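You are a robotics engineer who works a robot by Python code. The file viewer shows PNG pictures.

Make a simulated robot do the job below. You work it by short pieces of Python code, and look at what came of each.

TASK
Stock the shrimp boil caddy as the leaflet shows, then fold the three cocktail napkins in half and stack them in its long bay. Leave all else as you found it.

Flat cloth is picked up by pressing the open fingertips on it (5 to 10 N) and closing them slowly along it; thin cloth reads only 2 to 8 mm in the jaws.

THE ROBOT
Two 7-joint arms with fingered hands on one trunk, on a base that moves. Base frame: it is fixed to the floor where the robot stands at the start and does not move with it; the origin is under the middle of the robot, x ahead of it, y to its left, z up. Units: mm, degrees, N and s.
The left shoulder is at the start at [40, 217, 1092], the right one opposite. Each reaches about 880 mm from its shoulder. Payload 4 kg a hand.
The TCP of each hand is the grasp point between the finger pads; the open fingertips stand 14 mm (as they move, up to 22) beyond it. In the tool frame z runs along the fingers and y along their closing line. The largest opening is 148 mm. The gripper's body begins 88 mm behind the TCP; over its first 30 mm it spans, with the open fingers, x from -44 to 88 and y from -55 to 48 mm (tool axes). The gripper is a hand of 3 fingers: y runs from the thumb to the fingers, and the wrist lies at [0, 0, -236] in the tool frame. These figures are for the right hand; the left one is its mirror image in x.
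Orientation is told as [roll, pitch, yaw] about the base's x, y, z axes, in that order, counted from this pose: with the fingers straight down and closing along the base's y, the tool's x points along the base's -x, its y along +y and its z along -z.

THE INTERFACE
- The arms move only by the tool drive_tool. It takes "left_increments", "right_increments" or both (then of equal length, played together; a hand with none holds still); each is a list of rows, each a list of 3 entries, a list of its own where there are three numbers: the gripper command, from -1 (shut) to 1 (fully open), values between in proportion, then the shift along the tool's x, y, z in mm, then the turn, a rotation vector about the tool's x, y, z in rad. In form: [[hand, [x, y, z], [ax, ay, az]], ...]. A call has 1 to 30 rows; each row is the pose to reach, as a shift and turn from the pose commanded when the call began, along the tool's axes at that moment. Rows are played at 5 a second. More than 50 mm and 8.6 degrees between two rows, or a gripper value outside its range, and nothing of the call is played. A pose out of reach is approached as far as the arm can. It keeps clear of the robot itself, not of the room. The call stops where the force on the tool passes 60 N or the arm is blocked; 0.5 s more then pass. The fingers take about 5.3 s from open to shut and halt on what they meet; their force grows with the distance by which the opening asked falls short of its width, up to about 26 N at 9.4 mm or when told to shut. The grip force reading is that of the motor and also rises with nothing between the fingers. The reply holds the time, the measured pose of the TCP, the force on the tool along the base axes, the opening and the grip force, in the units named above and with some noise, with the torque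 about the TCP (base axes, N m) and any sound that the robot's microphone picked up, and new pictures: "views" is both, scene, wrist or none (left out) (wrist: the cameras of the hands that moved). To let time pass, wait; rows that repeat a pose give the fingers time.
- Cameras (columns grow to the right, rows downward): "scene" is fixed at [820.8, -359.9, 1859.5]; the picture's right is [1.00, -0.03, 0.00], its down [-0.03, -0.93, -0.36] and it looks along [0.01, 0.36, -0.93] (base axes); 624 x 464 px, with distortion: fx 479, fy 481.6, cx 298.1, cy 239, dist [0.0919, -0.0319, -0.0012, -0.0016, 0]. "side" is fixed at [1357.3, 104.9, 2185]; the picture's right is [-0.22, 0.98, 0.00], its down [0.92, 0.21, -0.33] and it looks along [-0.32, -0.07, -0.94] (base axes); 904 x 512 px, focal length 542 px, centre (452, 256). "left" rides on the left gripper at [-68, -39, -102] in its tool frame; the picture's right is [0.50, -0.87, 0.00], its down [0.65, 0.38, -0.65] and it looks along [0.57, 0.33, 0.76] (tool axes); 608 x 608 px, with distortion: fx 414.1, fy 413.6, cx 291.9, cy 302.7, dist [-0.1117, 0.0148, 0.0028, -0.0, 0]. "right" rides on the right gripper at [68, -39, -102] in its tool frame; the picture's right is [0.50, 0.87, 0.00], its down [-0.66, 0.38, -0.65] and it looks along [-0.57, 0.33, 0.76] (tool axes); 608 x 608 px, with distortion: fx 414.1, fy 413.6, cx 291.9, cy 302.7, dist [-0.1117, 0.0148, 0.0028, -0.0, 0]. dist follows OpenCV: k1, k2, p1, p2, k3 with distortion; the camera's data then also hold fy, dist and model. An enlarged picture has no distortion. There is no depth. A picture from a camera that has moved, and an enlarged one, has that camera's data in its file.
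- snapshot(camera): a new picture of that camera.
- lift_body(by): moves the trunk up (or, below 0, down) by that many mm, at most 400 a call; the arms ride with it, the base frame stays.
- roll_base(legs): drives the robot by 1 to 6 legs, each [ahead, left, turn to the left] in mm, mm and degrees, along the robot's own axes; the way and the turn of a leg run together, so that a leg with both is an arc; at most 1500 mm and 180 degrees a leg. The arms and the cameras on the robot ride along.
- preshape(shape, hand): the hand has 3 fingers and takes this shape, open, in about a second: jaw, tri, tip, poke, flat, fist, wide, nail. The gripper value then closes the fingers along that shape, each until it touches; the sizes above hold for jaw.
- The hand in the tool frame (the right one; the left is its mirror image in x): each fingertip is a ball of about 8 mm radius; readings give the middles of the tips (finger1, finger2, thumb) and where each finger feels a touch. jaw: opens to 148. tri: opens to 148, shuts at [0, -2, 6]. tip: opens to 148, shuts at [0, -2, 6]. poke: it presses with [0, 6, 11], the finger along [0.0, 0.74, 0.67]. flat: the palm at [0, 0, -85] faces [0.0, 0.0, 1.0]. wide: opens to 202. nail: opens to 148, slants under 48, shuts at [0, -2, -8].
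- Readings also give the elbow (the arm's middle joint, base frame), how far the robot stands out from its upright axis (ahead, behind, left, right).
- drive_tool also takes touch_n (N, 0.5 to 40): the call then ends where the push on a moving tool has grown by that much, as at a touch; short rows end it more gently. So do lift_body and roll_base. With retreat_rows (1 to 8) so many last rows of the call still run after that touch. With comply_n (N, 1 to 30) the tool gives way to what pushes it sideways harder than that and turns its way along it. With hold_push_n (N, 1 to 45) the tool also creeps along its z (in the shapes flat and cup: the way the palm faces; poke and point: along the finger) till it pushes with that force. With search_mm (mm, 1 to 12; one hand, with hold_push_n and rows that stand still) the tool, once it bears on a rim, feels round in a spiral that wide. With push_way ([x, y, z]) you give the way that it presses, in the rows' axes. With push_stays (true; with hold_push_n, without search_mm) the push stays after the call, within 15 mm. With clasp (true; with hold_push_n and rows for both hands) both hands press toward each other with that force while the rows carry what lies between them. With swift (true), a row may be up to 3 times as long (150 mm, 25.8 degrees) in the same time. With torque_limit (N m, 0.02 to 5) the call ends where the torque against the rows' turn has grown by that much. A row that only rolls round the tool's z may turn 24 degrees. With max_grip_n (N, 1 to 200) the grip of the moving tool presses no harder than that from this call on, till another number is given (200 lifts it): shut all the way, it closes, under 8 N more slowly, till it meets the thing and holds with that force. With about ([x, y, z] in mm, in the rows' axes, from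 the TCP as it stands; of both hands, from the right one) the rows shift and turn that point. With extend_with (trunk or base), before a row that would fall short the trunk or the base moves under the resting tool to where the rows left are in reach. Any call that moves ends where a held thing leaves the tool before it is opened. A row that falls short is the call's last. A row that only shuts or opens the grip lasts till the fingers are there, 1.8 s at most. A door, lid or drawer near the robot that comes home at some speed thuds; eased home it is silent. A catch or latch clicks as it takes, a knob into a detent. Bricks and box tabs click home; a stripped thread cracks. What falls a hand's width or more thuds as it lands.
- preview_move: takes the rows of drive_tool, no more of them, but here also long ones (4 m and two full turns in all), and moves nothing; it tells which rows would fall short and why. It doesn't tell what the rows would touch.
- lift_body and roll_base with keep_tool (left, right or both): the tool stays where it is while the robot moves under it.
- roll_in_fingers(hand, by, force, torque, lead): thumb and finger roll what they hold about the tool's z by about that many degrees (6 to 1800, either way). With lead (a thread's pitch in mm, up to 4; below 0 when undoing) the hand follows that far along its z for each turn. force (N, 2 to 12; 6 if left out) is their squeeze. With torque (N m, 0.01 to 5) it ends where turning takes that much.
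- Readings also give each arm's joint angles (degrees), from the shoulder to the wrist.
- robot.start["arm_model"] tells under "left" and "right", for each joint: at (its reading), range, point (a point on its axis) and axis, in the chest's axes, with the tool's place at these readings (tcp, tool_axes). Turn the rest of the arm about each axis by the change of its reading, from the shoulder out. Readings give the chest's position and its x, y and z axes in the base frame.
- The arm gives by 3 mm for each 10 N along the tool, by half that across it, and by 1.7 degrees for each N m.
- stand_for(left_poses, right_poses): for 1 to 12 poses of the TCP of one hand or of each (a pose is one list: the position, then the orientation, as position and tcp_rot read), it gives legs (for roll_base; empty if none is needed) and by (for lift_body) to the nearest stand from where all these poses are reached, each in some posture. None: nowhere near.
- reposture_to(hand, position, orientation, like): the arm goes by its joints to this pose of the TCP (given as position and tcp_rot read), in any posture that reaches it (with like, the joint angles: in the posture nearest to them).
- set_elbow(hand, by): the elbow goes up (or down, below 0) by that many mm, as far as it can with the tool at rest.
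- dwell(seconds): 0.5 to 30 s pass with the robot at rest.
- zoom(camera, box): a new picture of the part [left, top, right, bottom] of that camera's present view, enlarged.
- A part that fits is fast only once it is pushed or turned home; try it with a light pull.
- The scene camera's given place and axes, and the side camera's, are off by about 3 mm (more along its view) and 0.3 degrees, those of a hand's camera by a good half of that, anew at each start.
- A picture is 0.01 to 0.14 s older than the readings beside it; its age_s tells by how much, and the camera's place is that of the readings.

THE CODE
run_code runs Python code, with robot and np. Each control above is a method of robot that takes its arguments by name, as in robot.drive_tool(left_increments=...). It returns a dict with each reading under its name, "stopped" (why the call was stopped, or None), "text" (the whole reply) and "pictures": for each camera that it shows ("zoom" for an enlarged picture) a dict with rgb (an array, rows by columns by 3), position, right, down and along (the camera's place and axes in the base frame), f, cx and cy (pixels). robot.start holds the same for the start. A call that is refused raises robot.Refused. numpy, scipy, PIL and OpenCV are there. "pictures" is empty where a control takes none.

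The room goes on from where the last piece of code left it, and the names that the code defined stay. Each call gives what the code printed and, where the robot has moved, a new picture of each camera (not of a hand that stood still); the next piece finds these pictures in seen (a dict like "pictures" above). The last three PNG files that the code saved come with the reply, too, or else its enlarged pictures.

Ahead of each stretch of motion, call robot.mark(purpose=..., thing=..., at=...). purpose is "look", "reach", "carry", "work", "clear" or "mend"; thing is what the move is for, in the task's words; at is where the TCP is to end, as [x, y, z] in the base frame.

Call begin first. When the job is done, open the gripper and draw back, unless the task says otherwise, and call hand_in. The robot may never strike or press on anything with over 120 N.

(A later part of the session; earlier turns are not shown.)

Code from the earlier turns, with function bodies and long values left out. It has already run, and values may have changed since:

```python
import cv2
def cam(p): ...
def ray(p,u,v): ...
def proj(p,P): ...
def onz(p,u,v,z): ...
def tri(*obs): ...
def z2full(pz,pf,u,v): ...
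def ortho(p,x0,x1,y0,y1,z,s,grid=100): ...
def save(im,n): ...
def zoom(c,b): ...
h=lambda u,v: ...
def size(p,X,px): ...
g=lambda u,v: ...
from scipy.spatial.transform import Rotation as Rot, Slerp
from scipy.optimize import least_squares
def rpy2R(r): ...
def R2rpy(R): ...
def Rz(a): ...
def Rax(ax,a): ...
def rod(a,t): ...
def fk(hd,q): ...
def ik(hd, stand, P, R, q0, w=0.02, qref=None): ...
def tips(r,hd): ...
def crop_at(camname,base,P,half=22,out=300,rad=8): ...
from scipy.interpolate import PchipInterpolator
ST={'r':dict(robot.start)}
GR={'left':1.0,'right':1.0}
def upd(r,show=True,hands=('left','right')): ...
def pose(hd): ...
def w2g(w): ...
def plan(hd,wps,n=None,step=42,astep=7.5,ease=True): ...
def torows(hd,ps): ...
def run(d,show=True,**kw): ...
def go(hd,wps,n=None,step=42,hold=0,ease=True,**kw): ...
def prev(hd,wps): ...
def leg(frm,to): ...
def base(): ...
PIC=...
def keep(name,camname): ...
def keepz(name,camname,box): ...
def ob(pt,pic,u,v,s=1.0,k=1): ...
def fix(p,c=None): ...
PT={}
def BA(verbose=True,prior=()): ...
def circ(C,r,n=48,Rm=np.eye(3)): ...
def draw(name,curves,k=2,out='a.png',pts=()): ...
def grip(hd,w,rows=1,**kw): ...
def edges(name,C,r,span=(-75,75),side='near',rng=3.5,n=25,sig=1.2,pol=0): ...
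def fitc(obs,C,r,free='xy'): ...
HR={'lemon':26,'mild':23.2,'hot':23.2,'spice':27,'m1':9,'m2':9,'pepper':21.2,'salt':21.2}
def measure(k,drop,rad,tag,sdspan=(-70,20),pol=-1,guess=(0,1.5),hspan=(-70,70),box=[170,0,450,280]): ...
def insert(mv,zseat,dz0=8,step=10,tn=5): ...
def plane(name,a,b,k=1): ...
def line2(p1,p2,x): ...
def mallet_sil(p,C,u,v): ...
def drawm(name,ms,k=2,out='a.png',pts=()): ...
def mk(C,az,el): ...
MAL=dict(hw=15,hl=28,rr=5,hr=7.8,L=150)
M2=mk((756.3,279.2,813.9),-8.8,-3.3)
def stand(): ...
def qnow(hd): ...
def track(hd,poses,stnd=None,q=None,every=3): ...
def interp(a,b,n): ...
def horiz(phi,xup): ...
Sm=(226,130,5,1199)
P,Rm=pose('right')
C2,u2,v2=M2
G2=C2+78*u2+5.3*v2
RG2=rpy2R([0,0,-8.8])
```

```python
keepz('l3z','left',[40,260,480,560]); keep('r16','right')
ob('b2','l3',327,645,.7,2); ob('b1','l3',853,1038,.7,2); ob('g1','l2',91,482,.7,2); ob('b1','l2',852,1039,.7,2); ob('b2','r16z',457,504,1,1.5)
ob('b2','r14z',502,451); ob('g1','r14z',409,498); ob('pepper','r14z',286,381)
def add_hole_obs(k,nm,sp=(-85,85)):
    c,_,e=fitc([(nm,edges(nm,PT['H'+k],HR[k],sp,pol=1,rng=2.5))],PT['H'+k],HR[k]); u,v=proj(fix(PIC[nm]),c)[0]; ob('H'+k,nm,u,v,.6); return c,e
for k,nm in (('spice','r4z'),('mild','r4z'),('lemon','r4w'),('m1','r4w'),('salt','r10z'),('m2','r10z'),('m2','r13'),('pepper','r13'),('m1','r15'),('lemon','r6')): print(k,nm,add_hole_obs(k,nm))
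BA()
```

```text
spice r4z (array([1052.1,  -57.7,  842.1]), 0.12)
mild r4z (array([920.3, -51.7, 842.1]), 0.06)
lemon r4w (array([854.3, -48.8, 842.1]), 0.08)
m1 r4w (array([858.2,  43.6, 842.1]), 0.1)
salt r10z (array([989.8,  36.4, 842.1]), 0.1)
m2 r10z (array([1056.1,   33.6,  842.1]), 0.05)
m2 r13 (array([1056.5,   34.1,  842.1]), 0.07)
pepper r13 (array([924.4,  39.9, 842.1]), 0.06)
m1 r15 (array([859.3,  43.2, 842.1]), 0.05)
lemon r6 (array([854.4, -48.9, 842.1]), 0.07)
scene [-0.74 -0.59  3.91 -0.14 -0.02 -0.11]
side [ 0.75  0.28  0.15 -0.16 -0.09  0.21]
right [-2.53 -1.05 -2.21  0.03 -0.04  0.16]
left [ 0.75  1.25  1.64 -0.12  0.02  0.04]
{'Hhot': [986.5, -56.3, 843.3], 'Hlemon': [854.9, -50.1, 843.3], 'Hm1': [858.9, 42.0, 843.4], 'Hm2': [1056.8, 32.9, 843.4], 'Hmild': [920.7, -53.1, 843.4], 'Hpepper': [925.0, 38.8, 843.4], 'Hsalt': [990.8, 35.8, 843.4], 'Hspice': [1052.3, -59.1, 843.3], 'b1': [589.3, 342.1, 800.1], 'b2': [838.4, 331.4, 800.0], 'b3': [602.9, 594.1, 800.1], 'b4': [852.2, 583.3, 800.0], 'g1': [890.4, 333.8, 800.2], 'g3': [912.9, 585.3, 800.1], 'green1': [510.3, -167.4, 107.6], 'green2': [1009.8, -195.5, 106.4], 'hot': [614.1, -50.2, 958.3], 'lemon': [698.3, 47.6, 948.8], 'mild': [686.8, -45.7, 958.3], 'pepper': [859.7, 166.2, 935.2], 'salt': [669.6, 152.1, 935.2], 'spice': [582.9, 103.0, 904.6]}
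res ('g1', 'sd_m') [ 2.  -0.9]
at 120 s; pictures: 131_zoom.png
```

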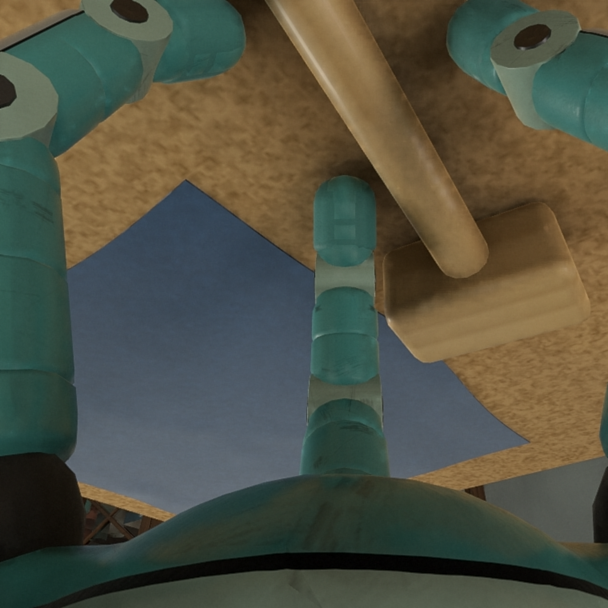

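```python
def sdist(hull,uv): return np.array([cv2.pointPolygonTest(np.float32(hull).reshape(-1,1,2),(float(a),float(b)),True) for a,b in uv])
def polyd(hull,uv):
    A_=hull.astype(float);B_=np.roll(A_,-1,0);D=B_-A_;out=[]
    for q in uv:
        t=np.clip(((q-A_)*D).sum(1)/((D*D).sum(1)+1e-12),0,1); d=np.linalg.norm(A_+t[:,None]*D-q,axis=1).min()
        cr=D[:,0]*(q[1]-A_[:,1])-D[:,1]*(q[0]-A_[:,0]); out.append(-d if (cr>=0).all() or (cr<=0).all() else d)
    return np.array(out)
def fitm(M,data,dims=(),prior=(5,5,5,5,5,5)):
    """data: (pic,k,part,[(u,v)..]); part 0 head, 1 handle"""
    C,u,v=M; old=dict(MAL)
    def un(x):
        Q=Rot.from_rotvec(np.radians(x[3:6])).as_matrix()
        for kk,val in zip(dims,x[6:]): MAL[kk]=old[kk]+val
        return C+x[:3],Q@u,Q@v
    def f(x):
        m=un(x); res=[]
        for nm,k,part,uv in data:
            p=fix(PIC[nm]); res.append(polyd(mallet_sil(p,*m)[part],(np.array(uv,float)+.5)/k-.5))
        return np.concatenate(res+[x[:6]/np.array(prior),x[6:]/2])
    def jac(x):
        f0=f(x); return np.stack([(f(x+0.05*e)-f0)/0.05 for e in np.eye(len(x))],1)
    s=least_squares(f,np.zeros(6+len(dims)),jac=jac,loss='soft_l1',f_scale=1.5); m=un(s.x)
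    print('C',m[0],'u',np.array2string(m[1],precision=4),'v',np.array2string(m[2],precision=4),'tip',m[0]+MAL['L']*m[1],{k:round(float(MAL[k]),1) for k in MAL},'res',np.abs(s.fun).mean().round(2))
    return m
data=[('l3',2,1,[(287,124),(380,258),(600,592),(700,752),(406,52),(520,258),(640,470),(770,700),(325,57)]),
('l3',2,0,[(634,810),(668,898),(800,897),(900,866),(918,755),(810,697),(670,742)]),
('r16z',1.5,1,[(200,394),(500,305),(200,457),(600,342),(97,457)]),
('r16z',1.5,0,[(660,157),(745,175),(780,290),(740,400),(650,350),(612,230)])]
M2=fitm(M2,data,dims=('hw','hl','hr','L'))
drawm('l3',[M2],2,'a.png',pts=list(tips(ST['r'],'left')));drawm('r16z',[M2],1.5,'b.png');
P,Rm=pose('left'); print('in tool',Rm.T@(M2[0]+82*M2[1]-P),Rm.T@M2[1]*100)
```

```text
C [756.2 280.  815. ] u [ 0.9811 -0.1906 -0.0337] v [0.191  0.9815 0.0106] tip [902.7 251.5 810. ] {'hw': 15.1, 'hl': 29.1, 'rr': 5.0, 'hr': 7.8, 'L': 149.3} res 0.56
in tool [-3.2 -6.3  3.4] [-99.9  -3.5   3.6]
at 120 s; pictures: a.png, b.png
```

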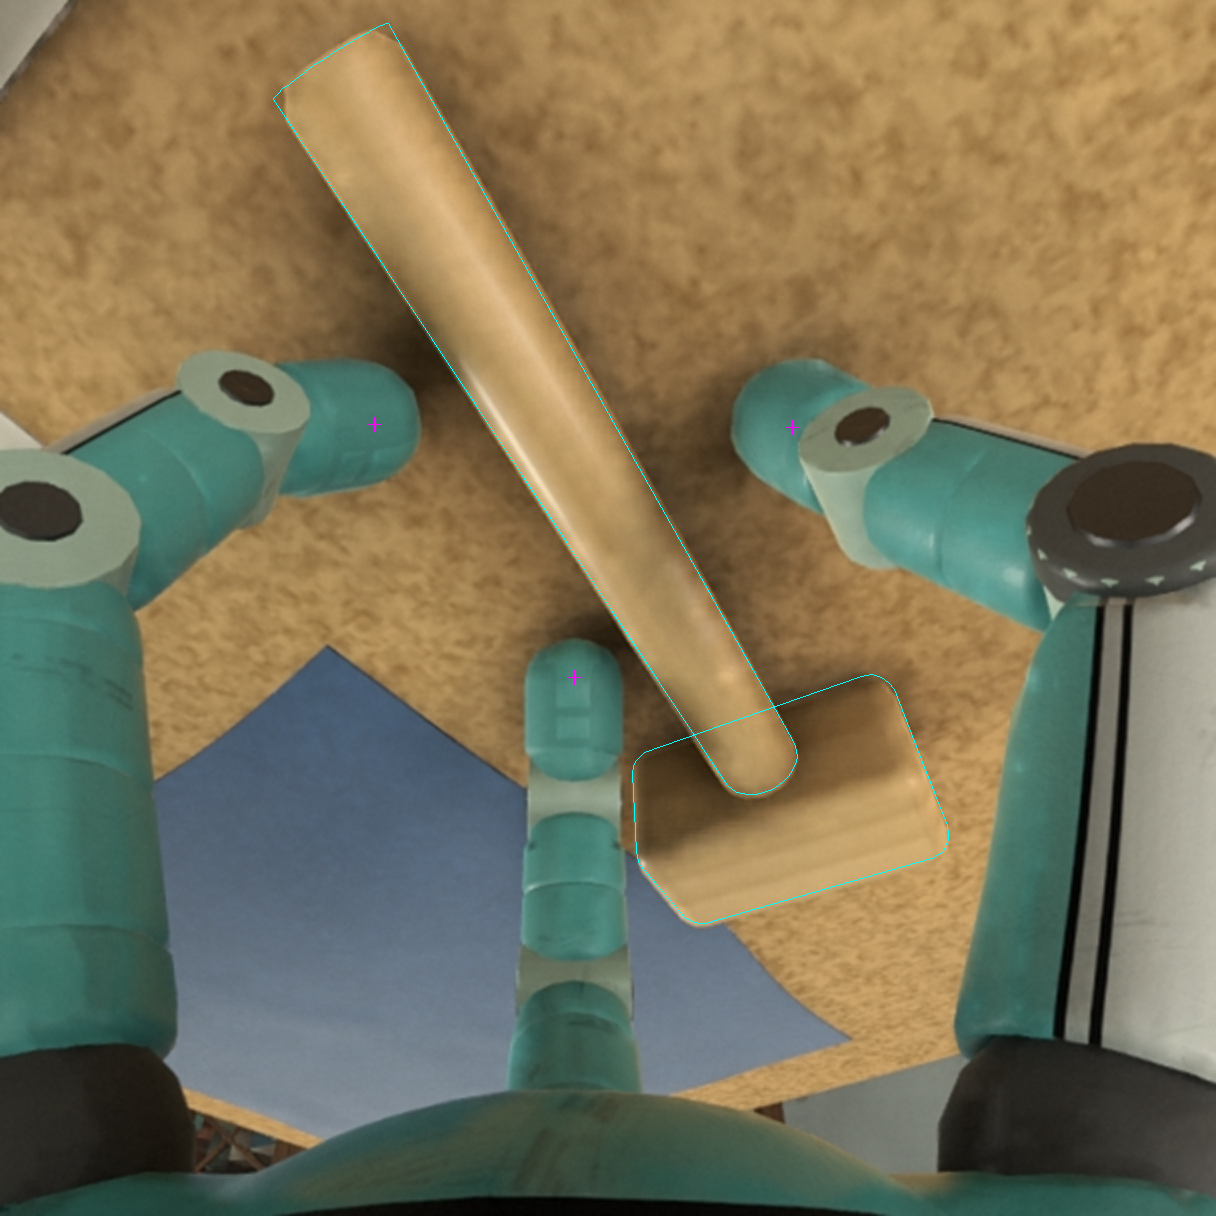

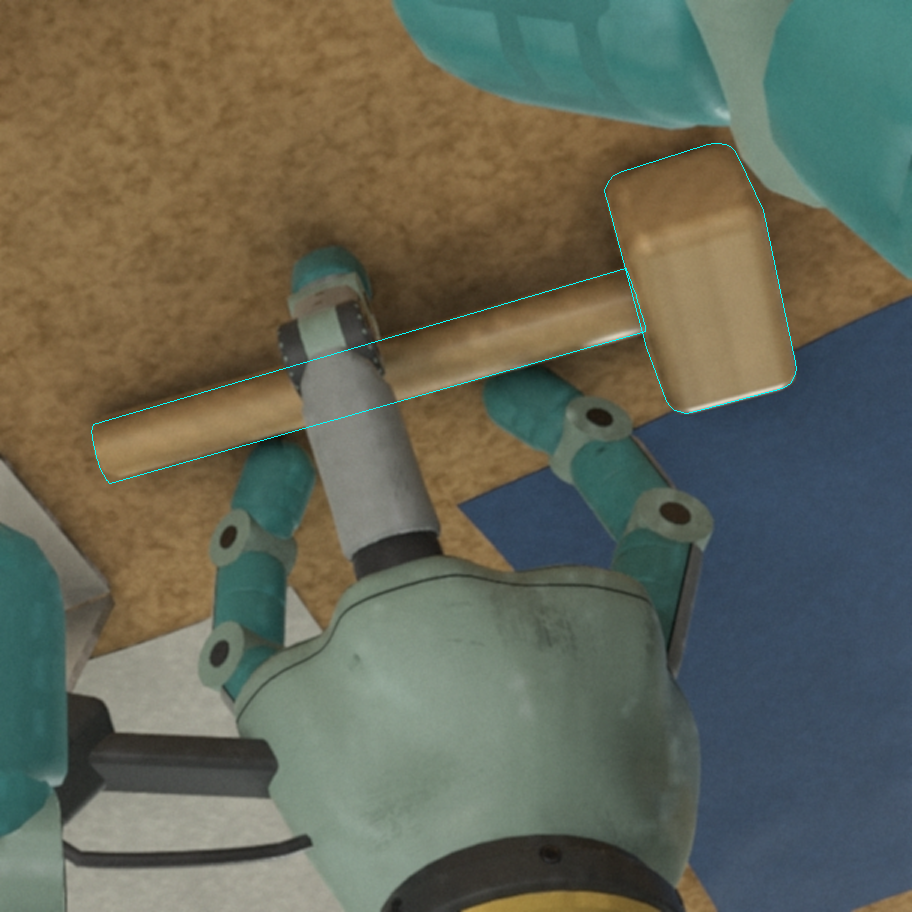

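```python
P,Rm=pose('left')
r=go('left',[(P+[0,-0.8,3.6],rpy2R([0,0,-11]),40)],n=3)
r=grip('left',20,2)
keep('l4','left'); drawm('l4',[M2],2,'a.png',pts=list(tips(ST['r'],'left')));
```

```text
t 121.0 stopped: None base [232.3, 126.7, 5.7] chest z 1198.4
  left [834.1, 270.3, 819.4] [0.1, 0.1, -11.0] F [0.2, 0.8, -0.1] w 41.2 0.1 q [76, 11, -89, 54, -130, 97, -92]
t 122.9 stopped: None base [232.3, 126.7, 5.7] chest z 1198.4
  left [834.0, 270.1, 820.0] [0.1, 0.1, -11.0] F [0.0, 0.1, 1.6] w 22.3 8.8 q [76, 11, -89, 54, -130, 97, -92]
   left_touch [None, None, [0.1, -13.5, 6.1]]
  tips [[-6.4, 8.3, 2.3], [5.1, 8.5, 0.4], [-0.5, -18.3, 5.0]]
at 123 s; pictures: scene, left, side, a.png
```

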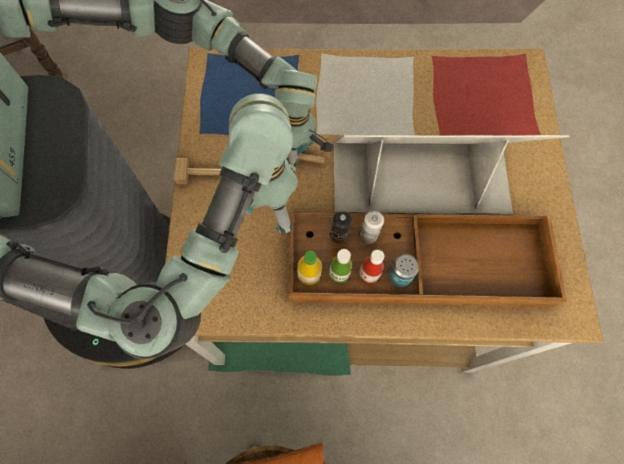

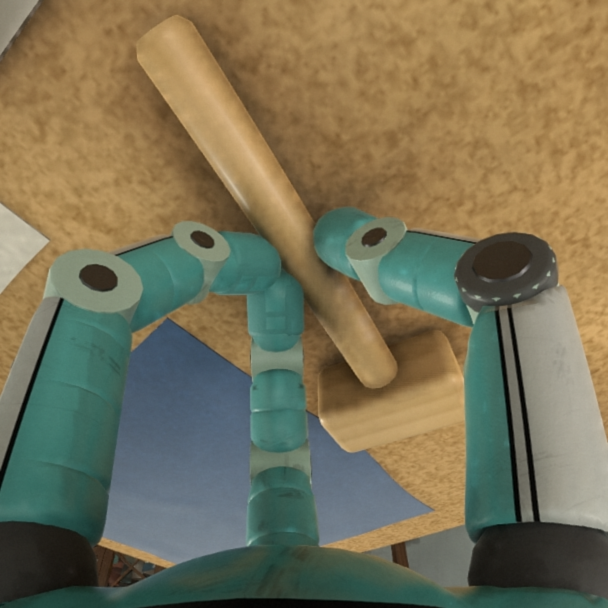

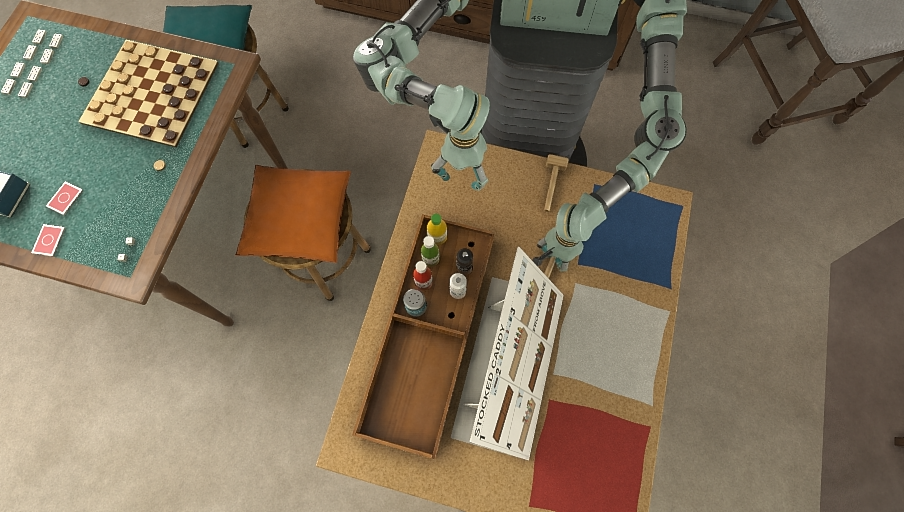

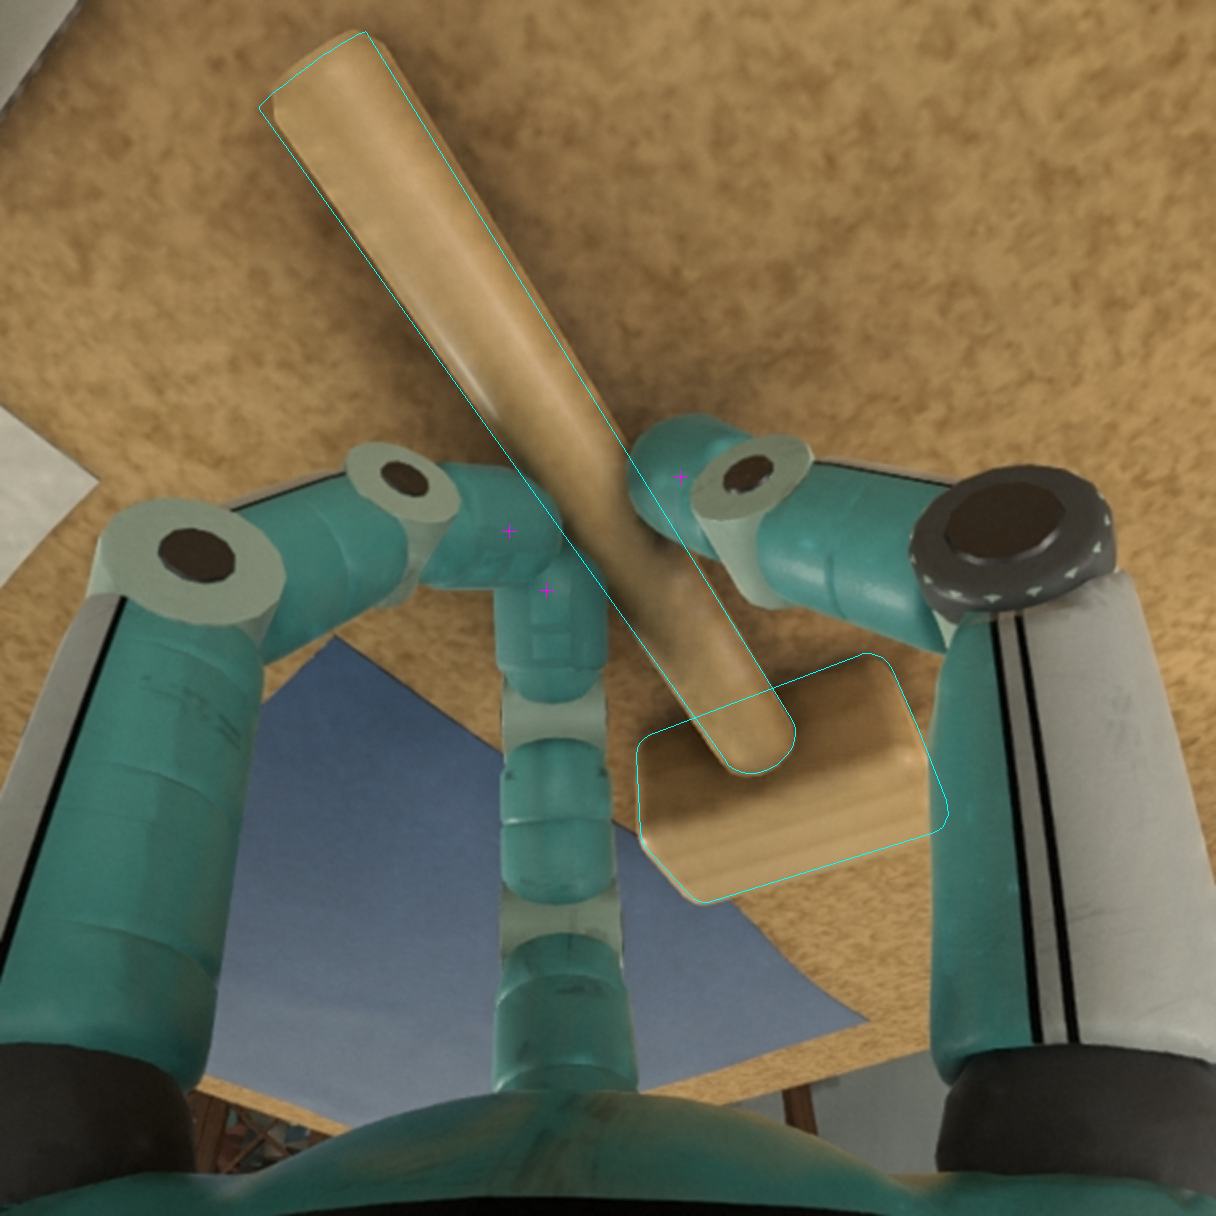

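```python
r=grip('left',16,2)
if r['left_grip_width']>17:
    robot.mark(purpose='carry',thing='mallet',at=[660,150,985])
    P,Rm=pose('left')
    r=go('left',[(P+[0,0,10],),(P+[-6,0,32],)],step=9); print(r['left_fingertips'])
keep('l5','left'); keepz('r17z','right',[300,240,490,430])
P,Rm=pose('left')
drawm('r17z',[(M2[0]+P-[834,270.1,820],M2[1],M2[2])],1.5,'b.png',pts=list(tips(ST['r'],'left')));
```

```text
t 123.9 stopped: None base [232.3, 126.7, 5.7] chest z 1198.4
  left [834.0, 270.2, 820.2] [0.1, 0.1, -10.9] F [0.1, 0.0, 2.4] w 20.9 15.0 q [76, 11, -89, 54, -130, 97, -92]
   left_touch [[-4.1, 3.5, 6.6], [2.0, 4.0, 7.0], [0.0, -13.5, 5.5]]
  tips [[-5.4, 7.0, 2.3], [5.0, 7.6, 1.7], [-0.5, -18.3, 5.0]]
t 125.6 stopped: None base [232.3, 126.7, 5.7] chest z 1198.4
  left [828.2, 271.0, 851.0] [0.1, 0.1, -10.9] F [0.3, 0.1, -1.2] w 18.9 8.7 q [79, 13, -89, 60, -130, 100, -90]
   left_touch [None, [3.0, 3.8, 7.6], [0.2, -12.3, 7.0]]
[[-6.6, 8.3, 2.3], [5.9, 8.3, 2.6], [-0.5, -18.3, 5.0]]
at 126 s; pictures: scene, left, side, b.png
```

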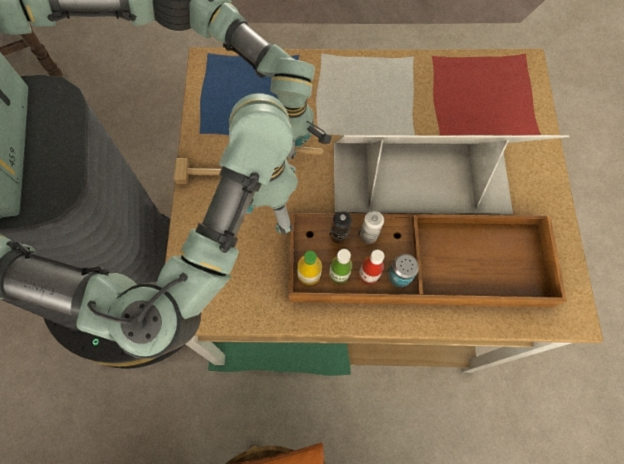

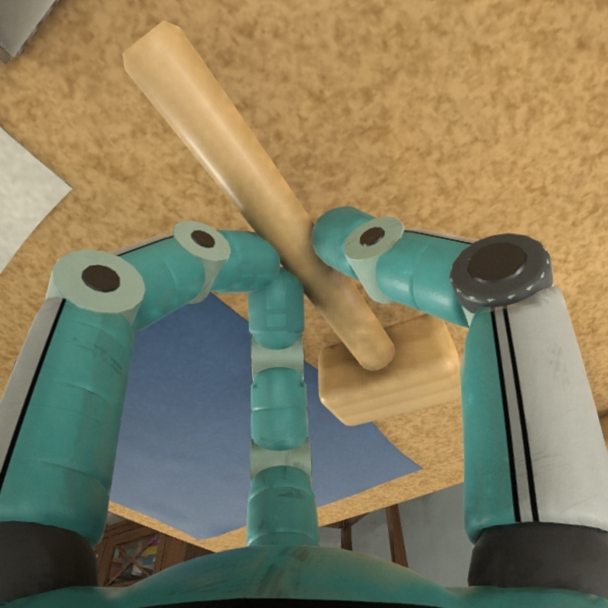

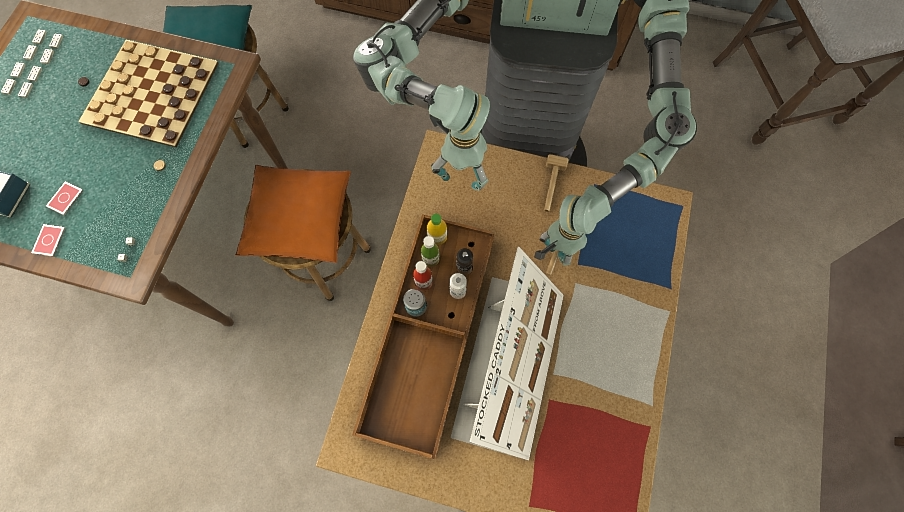

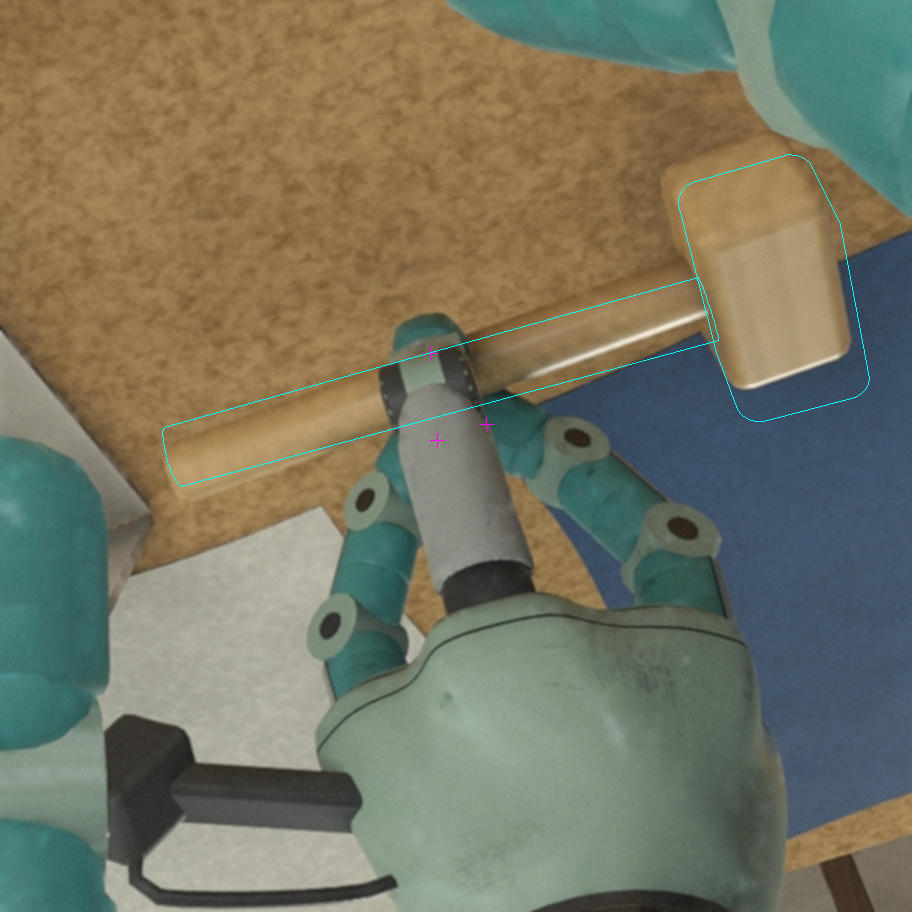

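```python
P,Rm=pose('left')
M=(M2[0]+P-[834,270.1,820]+[0,0,-8],M2[1],M2[2])
data=[('l5',1,1,[(125,68),(190,155),(245,222),(352,362),(184,31),(240,115),(300,203),(390,343),(143,35)]),
('l5',1,0,[(319,380),(333,414),(380,418),(430,405),(455,360),(400,327),(335,348)]),
('r17z',1.5,1,[(250,412),(600,295),(250,481),(620,352),(167,468)]),
('r17z',1.5,0,[(720,150),(800,150),(837,270),(795,377),(715,340),(668,215)])]
Mh=fitm(M,data,prior=(10,10,10,15,15,15))
drawm('l5',[Mh],2,'a.png');drawm('r17z',[Mh],1.5,'b.png');
def intool(hd,M): P,Rm=pose(hd); return (Rm.T@(M[0]-P),Rm.T@M[1],Rm.T@M[2])
def inworld(P,Rm,Mt): return (P+Rm@Mt[0],Rm@Mt[1],Rm@Mt[2])
Mt=intool('left',Mh); print(Mt[0],Mt[1]*100,Mt[2]*100)
def upright_path(Mt,yaw1,HP,n=24,via=None):
    P0,Rs=pose('left')
    # final orientation: handle straight down, head axis horizontal at azimuth yaw1+90
    A_=np.stack([Mt[1],Mt[2],np.cross(Mt[1],Mt[2])],1); v1=np.array([-np.sin(np.radians(yaw1)),np.cos(np.radians(yaw1)),0]); u1=np.array([0,0,-1.])
    R1=np.stack([u1,v1,np.cross(u1,v1)],1)@A_.T
    v0=Rs@Mt[2]; yaw0=np.degrees(np.arctan2(-v0[0],v0[1]))
    sl=Slerp([0,1],Rot.from_matrix([Rz(-yaw0)@Rs,Rz(-yaw1)@R1]))
    f=PchipInterpolator([0,.35,1],np.array([P0,via if via is not None else (P0+HP)/2,HP]))
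    t=np.arange(1,n+1)/n; a=0.14; v=1/(1-a); t=np.where(t<a,v*t*t/(2*a),np.where(t>1-a,1-v*(1-t)**2/(2*a),v*(t-a/2)))
    return [(f(x),Rz(yaw0+(yaw1-yaw0)*x)@sl(min(1,x**1.35)).as_matrix(),GR['left']) for x in t]
ps=upright_path(Mt,118,np.array([665,150,965.]),n=28,via=np.array([735,245,890.]))
print(max(np.degrees(Rot.from_matrix(a[1].T@b[1]).magnitude()) for a,b in zip(ps,ps[1:])))
track('left',[p[:2] for p in ps],every=4)
print(robot.preview_move(left_increments=torows('left',ps))['text'])
```

```text
C [751.2 280.9 836.7] u [ 0.9795 -0.1882  0.0722] v [ 0.1929  0.9791 -0.0644] tip [897.4 252.8 847.5] {'hw': 15.1, 'hl': 29.1, 'rr': 5.0, 'hr': 7.8, 'L': 149.3} res 1.73
[77.5 -4.9 14.4] [-99.7   0.1  -7.4] [-0.4 99.8  6.6]
7.2656147218926295
   0 [826. 271. 852.] [  78.   12.  -89.   57. -129.  100.  -91.] 0.0 elbow [ 598.  425. 1127.]
   4 [789. 264. 865.] [  79.   14.  -88.   64. -129.  107.  -75.] 0.0 elbow [ 596.  438. 1131.]
   8 [746. 250. 883.] [  77.   16.  -83.   65. -125.  116.  -59.] 0.0 elbow [ 591.  450. 1124.]
   12 [718. 234. 902.] [  71.   20.  -72.   68. -118.  118.  -41.] 0.0 elbow [ 573.  477. 1094.]
   16 [694. 213. 921.] [  56.   26.  -53.   80. -110.  109.  -17.] 0.0 elbow [ 524.  514. 1027.]
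   20 [675. 187. 941.] [  34.   27.  -31.   98. -106.   90.    6.] 0.0 elbow [442. 517. 940.]
   24 [666. 159. 959.] [  12.   17.  -17.  112. -108.   69.   15.] 0.0 elbow [343. 454. 862.]
   27 [665. 150. 965.] [   7.   12.  -14.  114. -108.   63.   14.] 0.0 elbow [314. 422. 847.]
every row is in reach
left fingertips at the last pose, as now bent (base frame): [[658.0, 144.0, 958.0], [658.0, 144.0, 971.0], [683.0, 153.0, 965.0]]
at 126 s; pictures: scene, side, a.png, b.png
```

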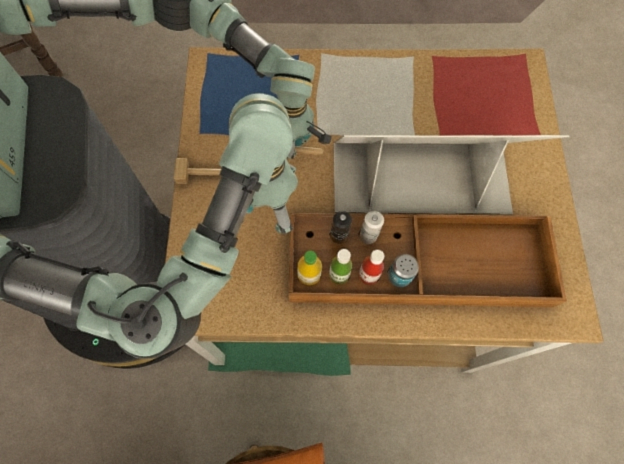

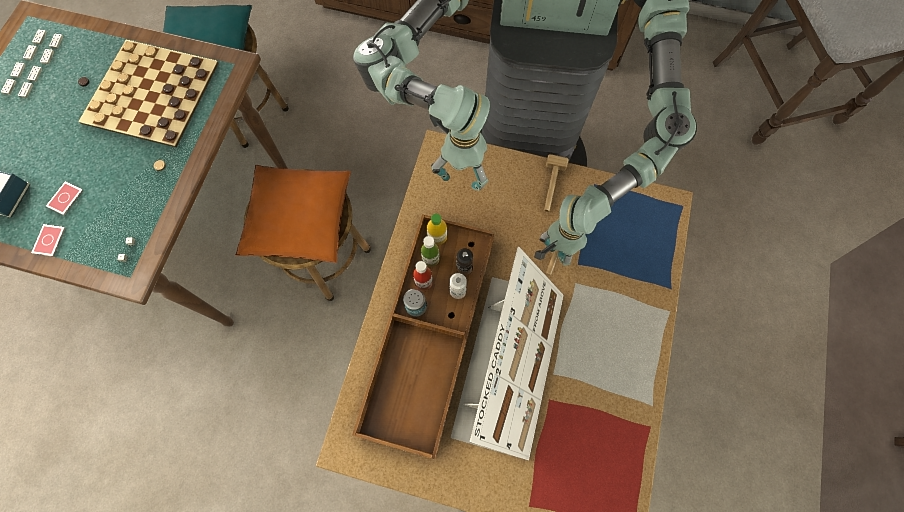

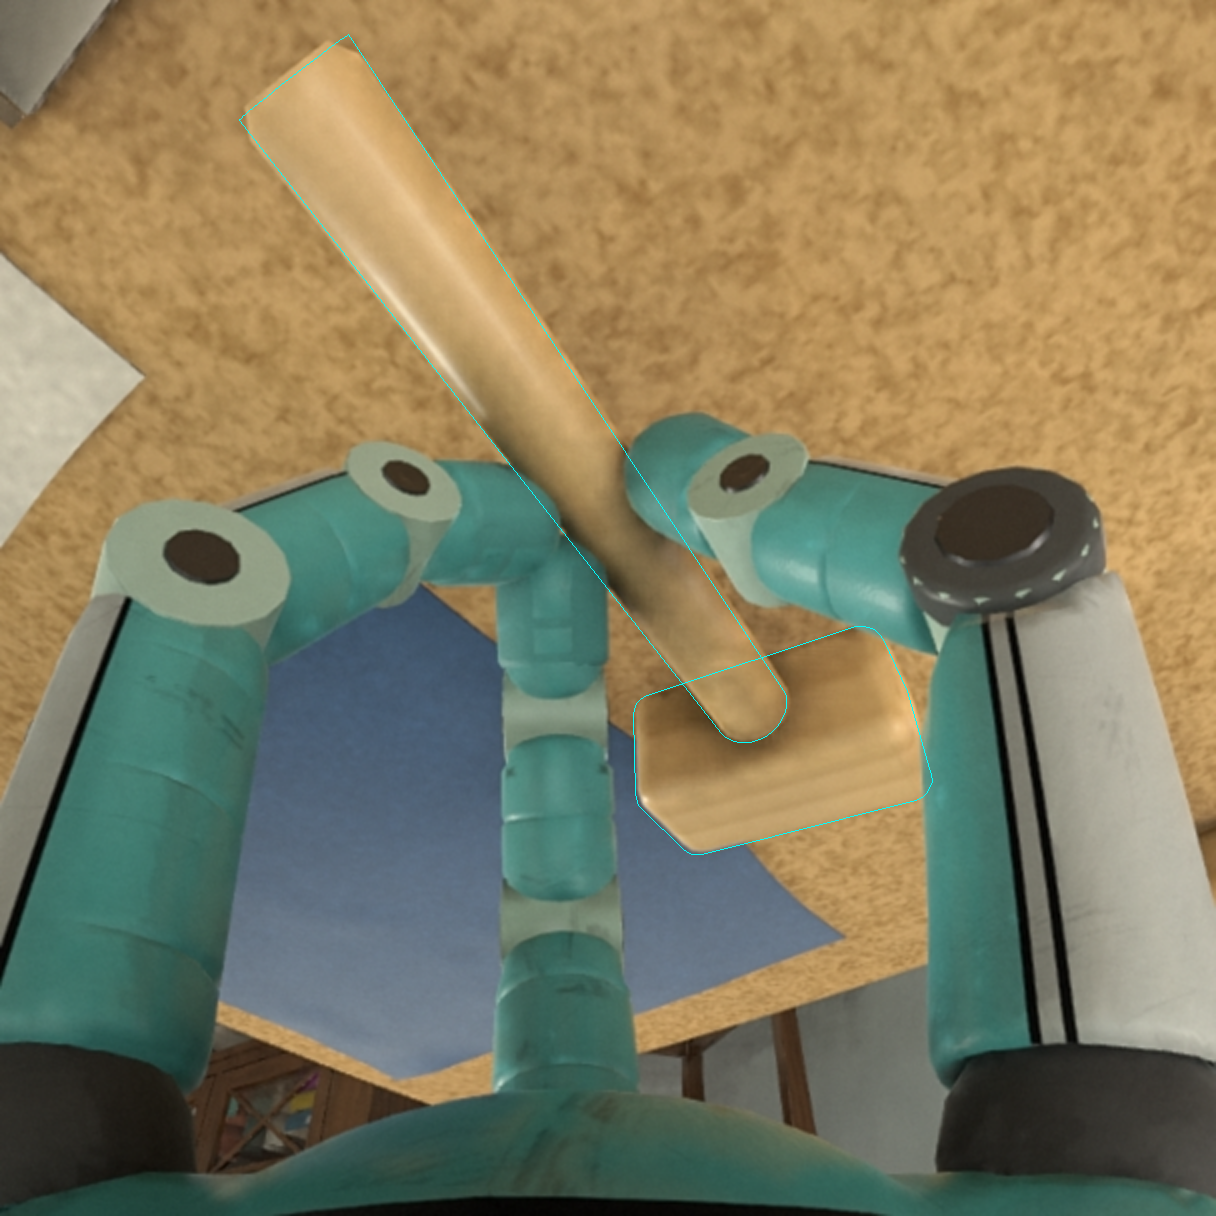

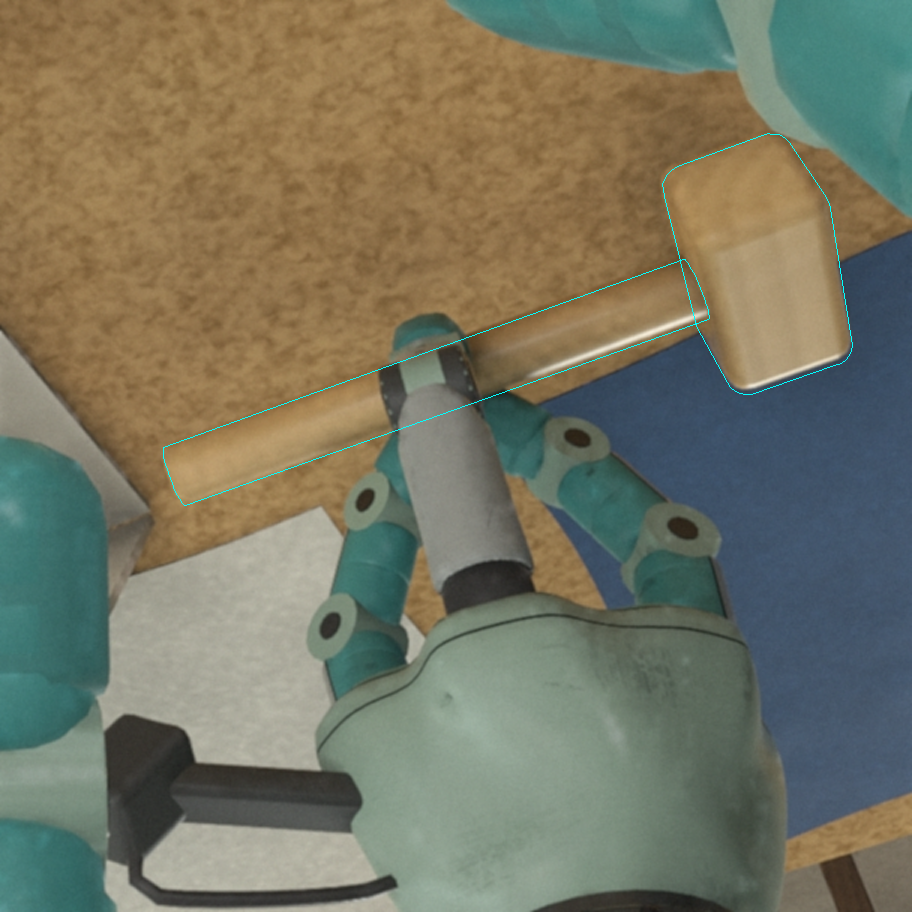

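```python
r=run({'left':ps}); print(r['left_fingertips'],r['left_elbow'])
Mw=inworld(*pose('left'),Mt); print(Mw[0])
def zat(name,camname,P,w,hh):
    p=fix(keep('_tmp',camname)); u,v=proj(p,P)[0]; Hh,Ww=p['rgb'].shape[:2]
    l=int(min(max(u-w/2,0),Ww-w)); t=int(min(max(v-hh/2,0),Hh-hh)); return keepz(name,camname,[l,t,l+w,t+hh])
keep('l6','left'); zat('sd6','side',Mw[0]+60*Mw[1],150,86); zat('sc6','scene',Mw[0]+60*Mw[1],120,90)
drawm('l6',[Mw],2,'a.png');drawm('sd6',[Mw],1,'b.png');drawm('sc6',[Mw],1.5,'c.png');
```

```text
t 131.6 stopped: None base [232.3, 126.7, 5.7] chest z 1199.2
  left [663.3, 149.9, 964.4] [-178.7, 85.7, -64.7] F [1.2, -1.3, 3.4] w 19.3 9.4 q [6, 10, -12, 115, -110, 67, 12]
   left_touch [[-4.7, 3.4, 6.1], [3.5, 3.7, 7.9], [-0.6, -12.2, 6.9]]
[[-7.2, 9.0, 2.9], [5.9, 8.3, 2.6], [-0.5, -18.3, 5.0]] [309.0, 409.0, 844.0]
[ 671.1  144.  1042.8]
at 132 s; pictures: scene, left, side, a.png, b.png, c.png
```

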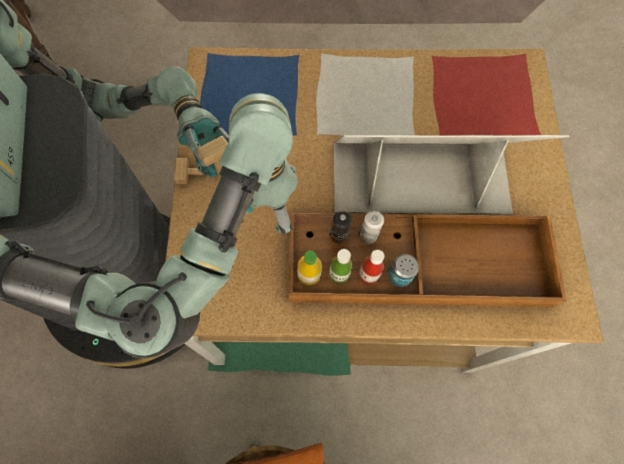

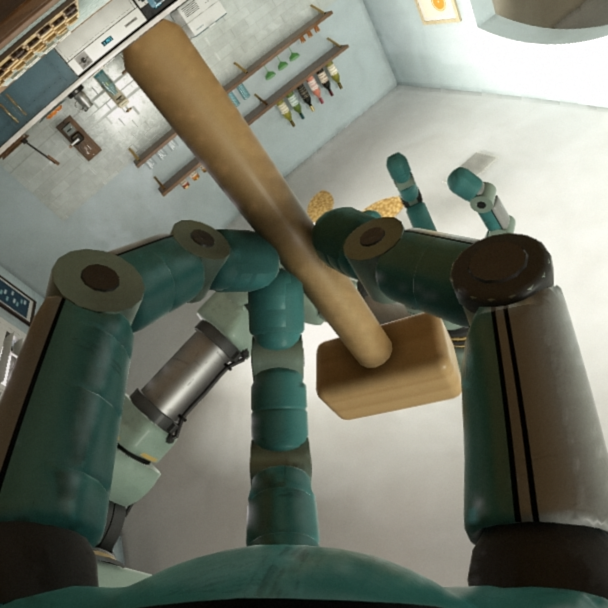

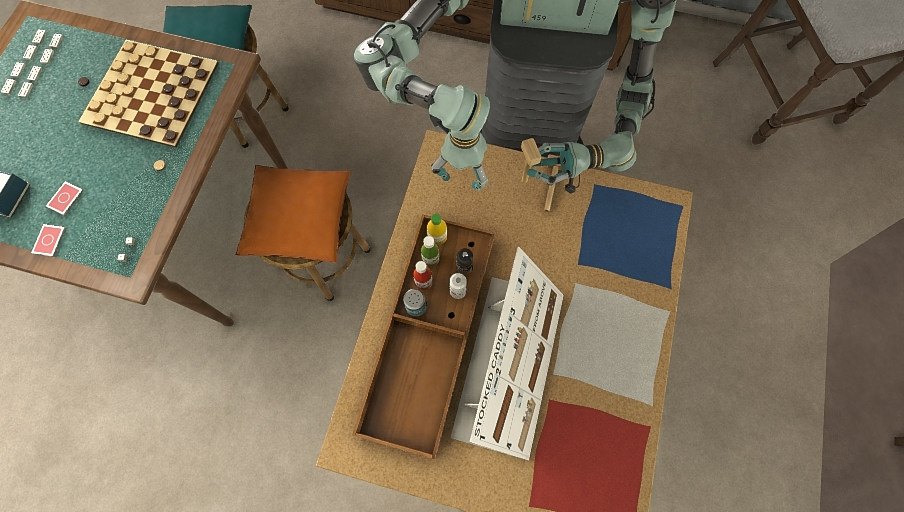

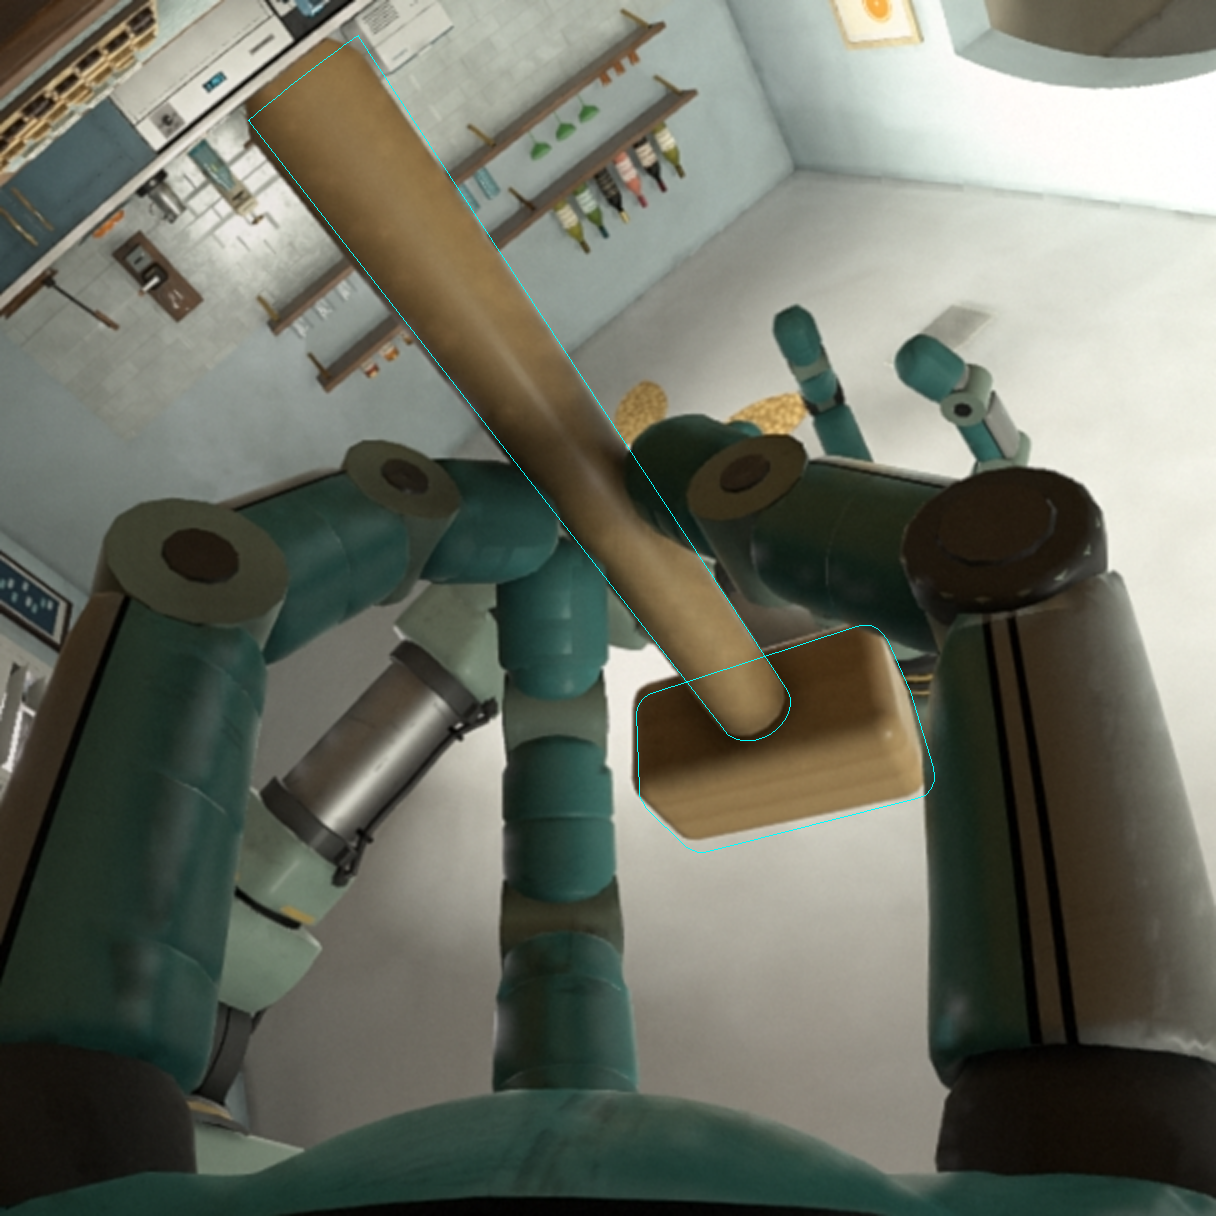

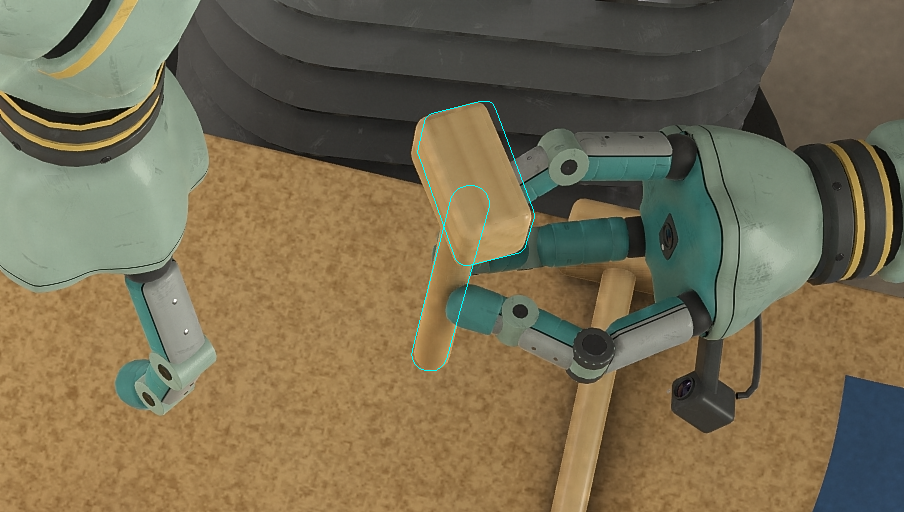

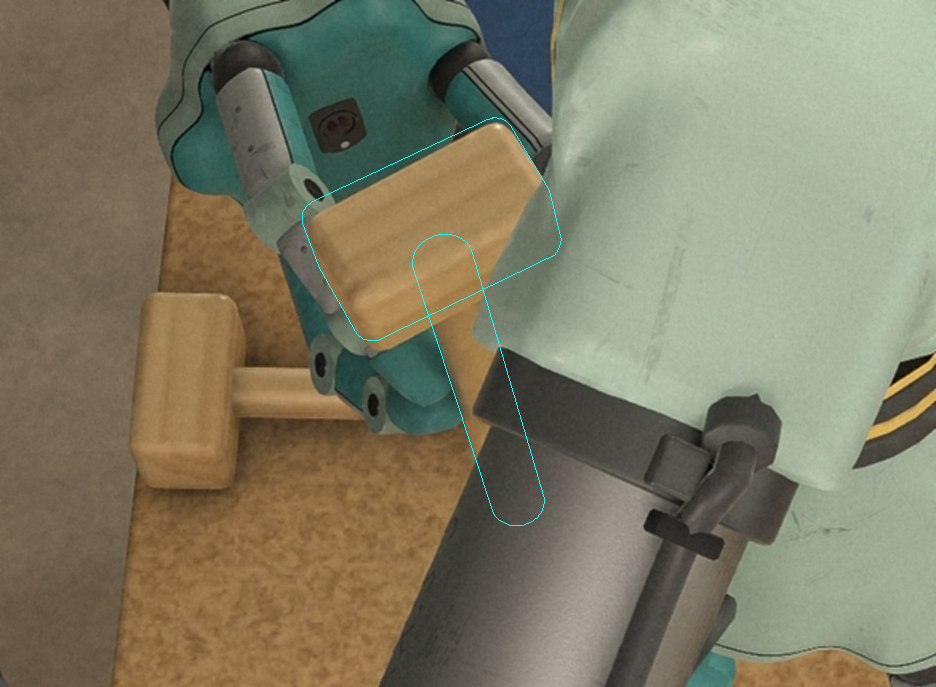

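```python
data=[('l6',2,1,[(250,135),(380,312),(470,428),(700,708),(368,62),(480,228),(590,392),(770,670),(285,68)]),
('l6',2,0,[(633,740),(662,815),(760,826),(870,803),(903,700),(800,643),(665,683)]),
('sd6',1,1,[(422,320),(432,275),(452,345),(432,371)]),
('sd6',1,0,[(450,110),(413,140),(428,195),(445,238),(495,258),(528,232),(508,160)]),
('sc6',1.5,0,[(360,192),(450,143),(528,148),(325,275),(350,322),(405,340)])]
Mw=fitm(Mw,data)
def head_grasp(M,y0=-9,dz=-1):
    C,u,v=M; z=u/np.linalg.norm(u); x=v if v[0]<0 else -v; y=np.cross(z,x); Rg=np.stack([x,y,z],1)
    return C-y0*y-(6+dz)*z,Rg
Pg,Rg=head_grasp(Mw); print(Pg,R2rpy(Rg))
robot.mark(purpose='reach',thing='mallet',at=Pg.round().tolist())
P,Rm=pose('right')
r=go('right',[((700,110,1106),Rg,66),(Pg-38*Rg[:,2],)],step=34,hold=1)
keepz('r18','right',[120,20,480,380]); drawm('r18',[Mw],2,'a.png',pts=list(tips(ST['r'],'right')));
```

```text
C [ 671.5  142.6 1041.2] u [-0.0081  0.0198 -0.9998] v [-0.8597 -0.5108 -0.0032] tip [670.3 145.5 891.9] {'hw': 15.1, 'hl': 29.1, 'rr': 5.0, 'hr': 7.8, 'L': 149.3} res 1.23
[ 666.9  150.2 1046.4] [ 1.2 -0.2 30.7]
t 134.2 stopped: None base [232.3, 126.7, 5.7] chest z 1198.9
  right [667.0, 149.9, 1083.8] [0.9, -0.2, 30.9] F [0.4, -1.0, 0.0] w 66.0 0.1 q [94, 15, -72, 102, -134, 137, 102]
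   left_touch [[-4.2, 3.9, 5.5], [3.8, 4.6, 8.1], [-0.3, -11.6, 7.1]]
at 134 s; pictures: scene, right, side, a.png
```

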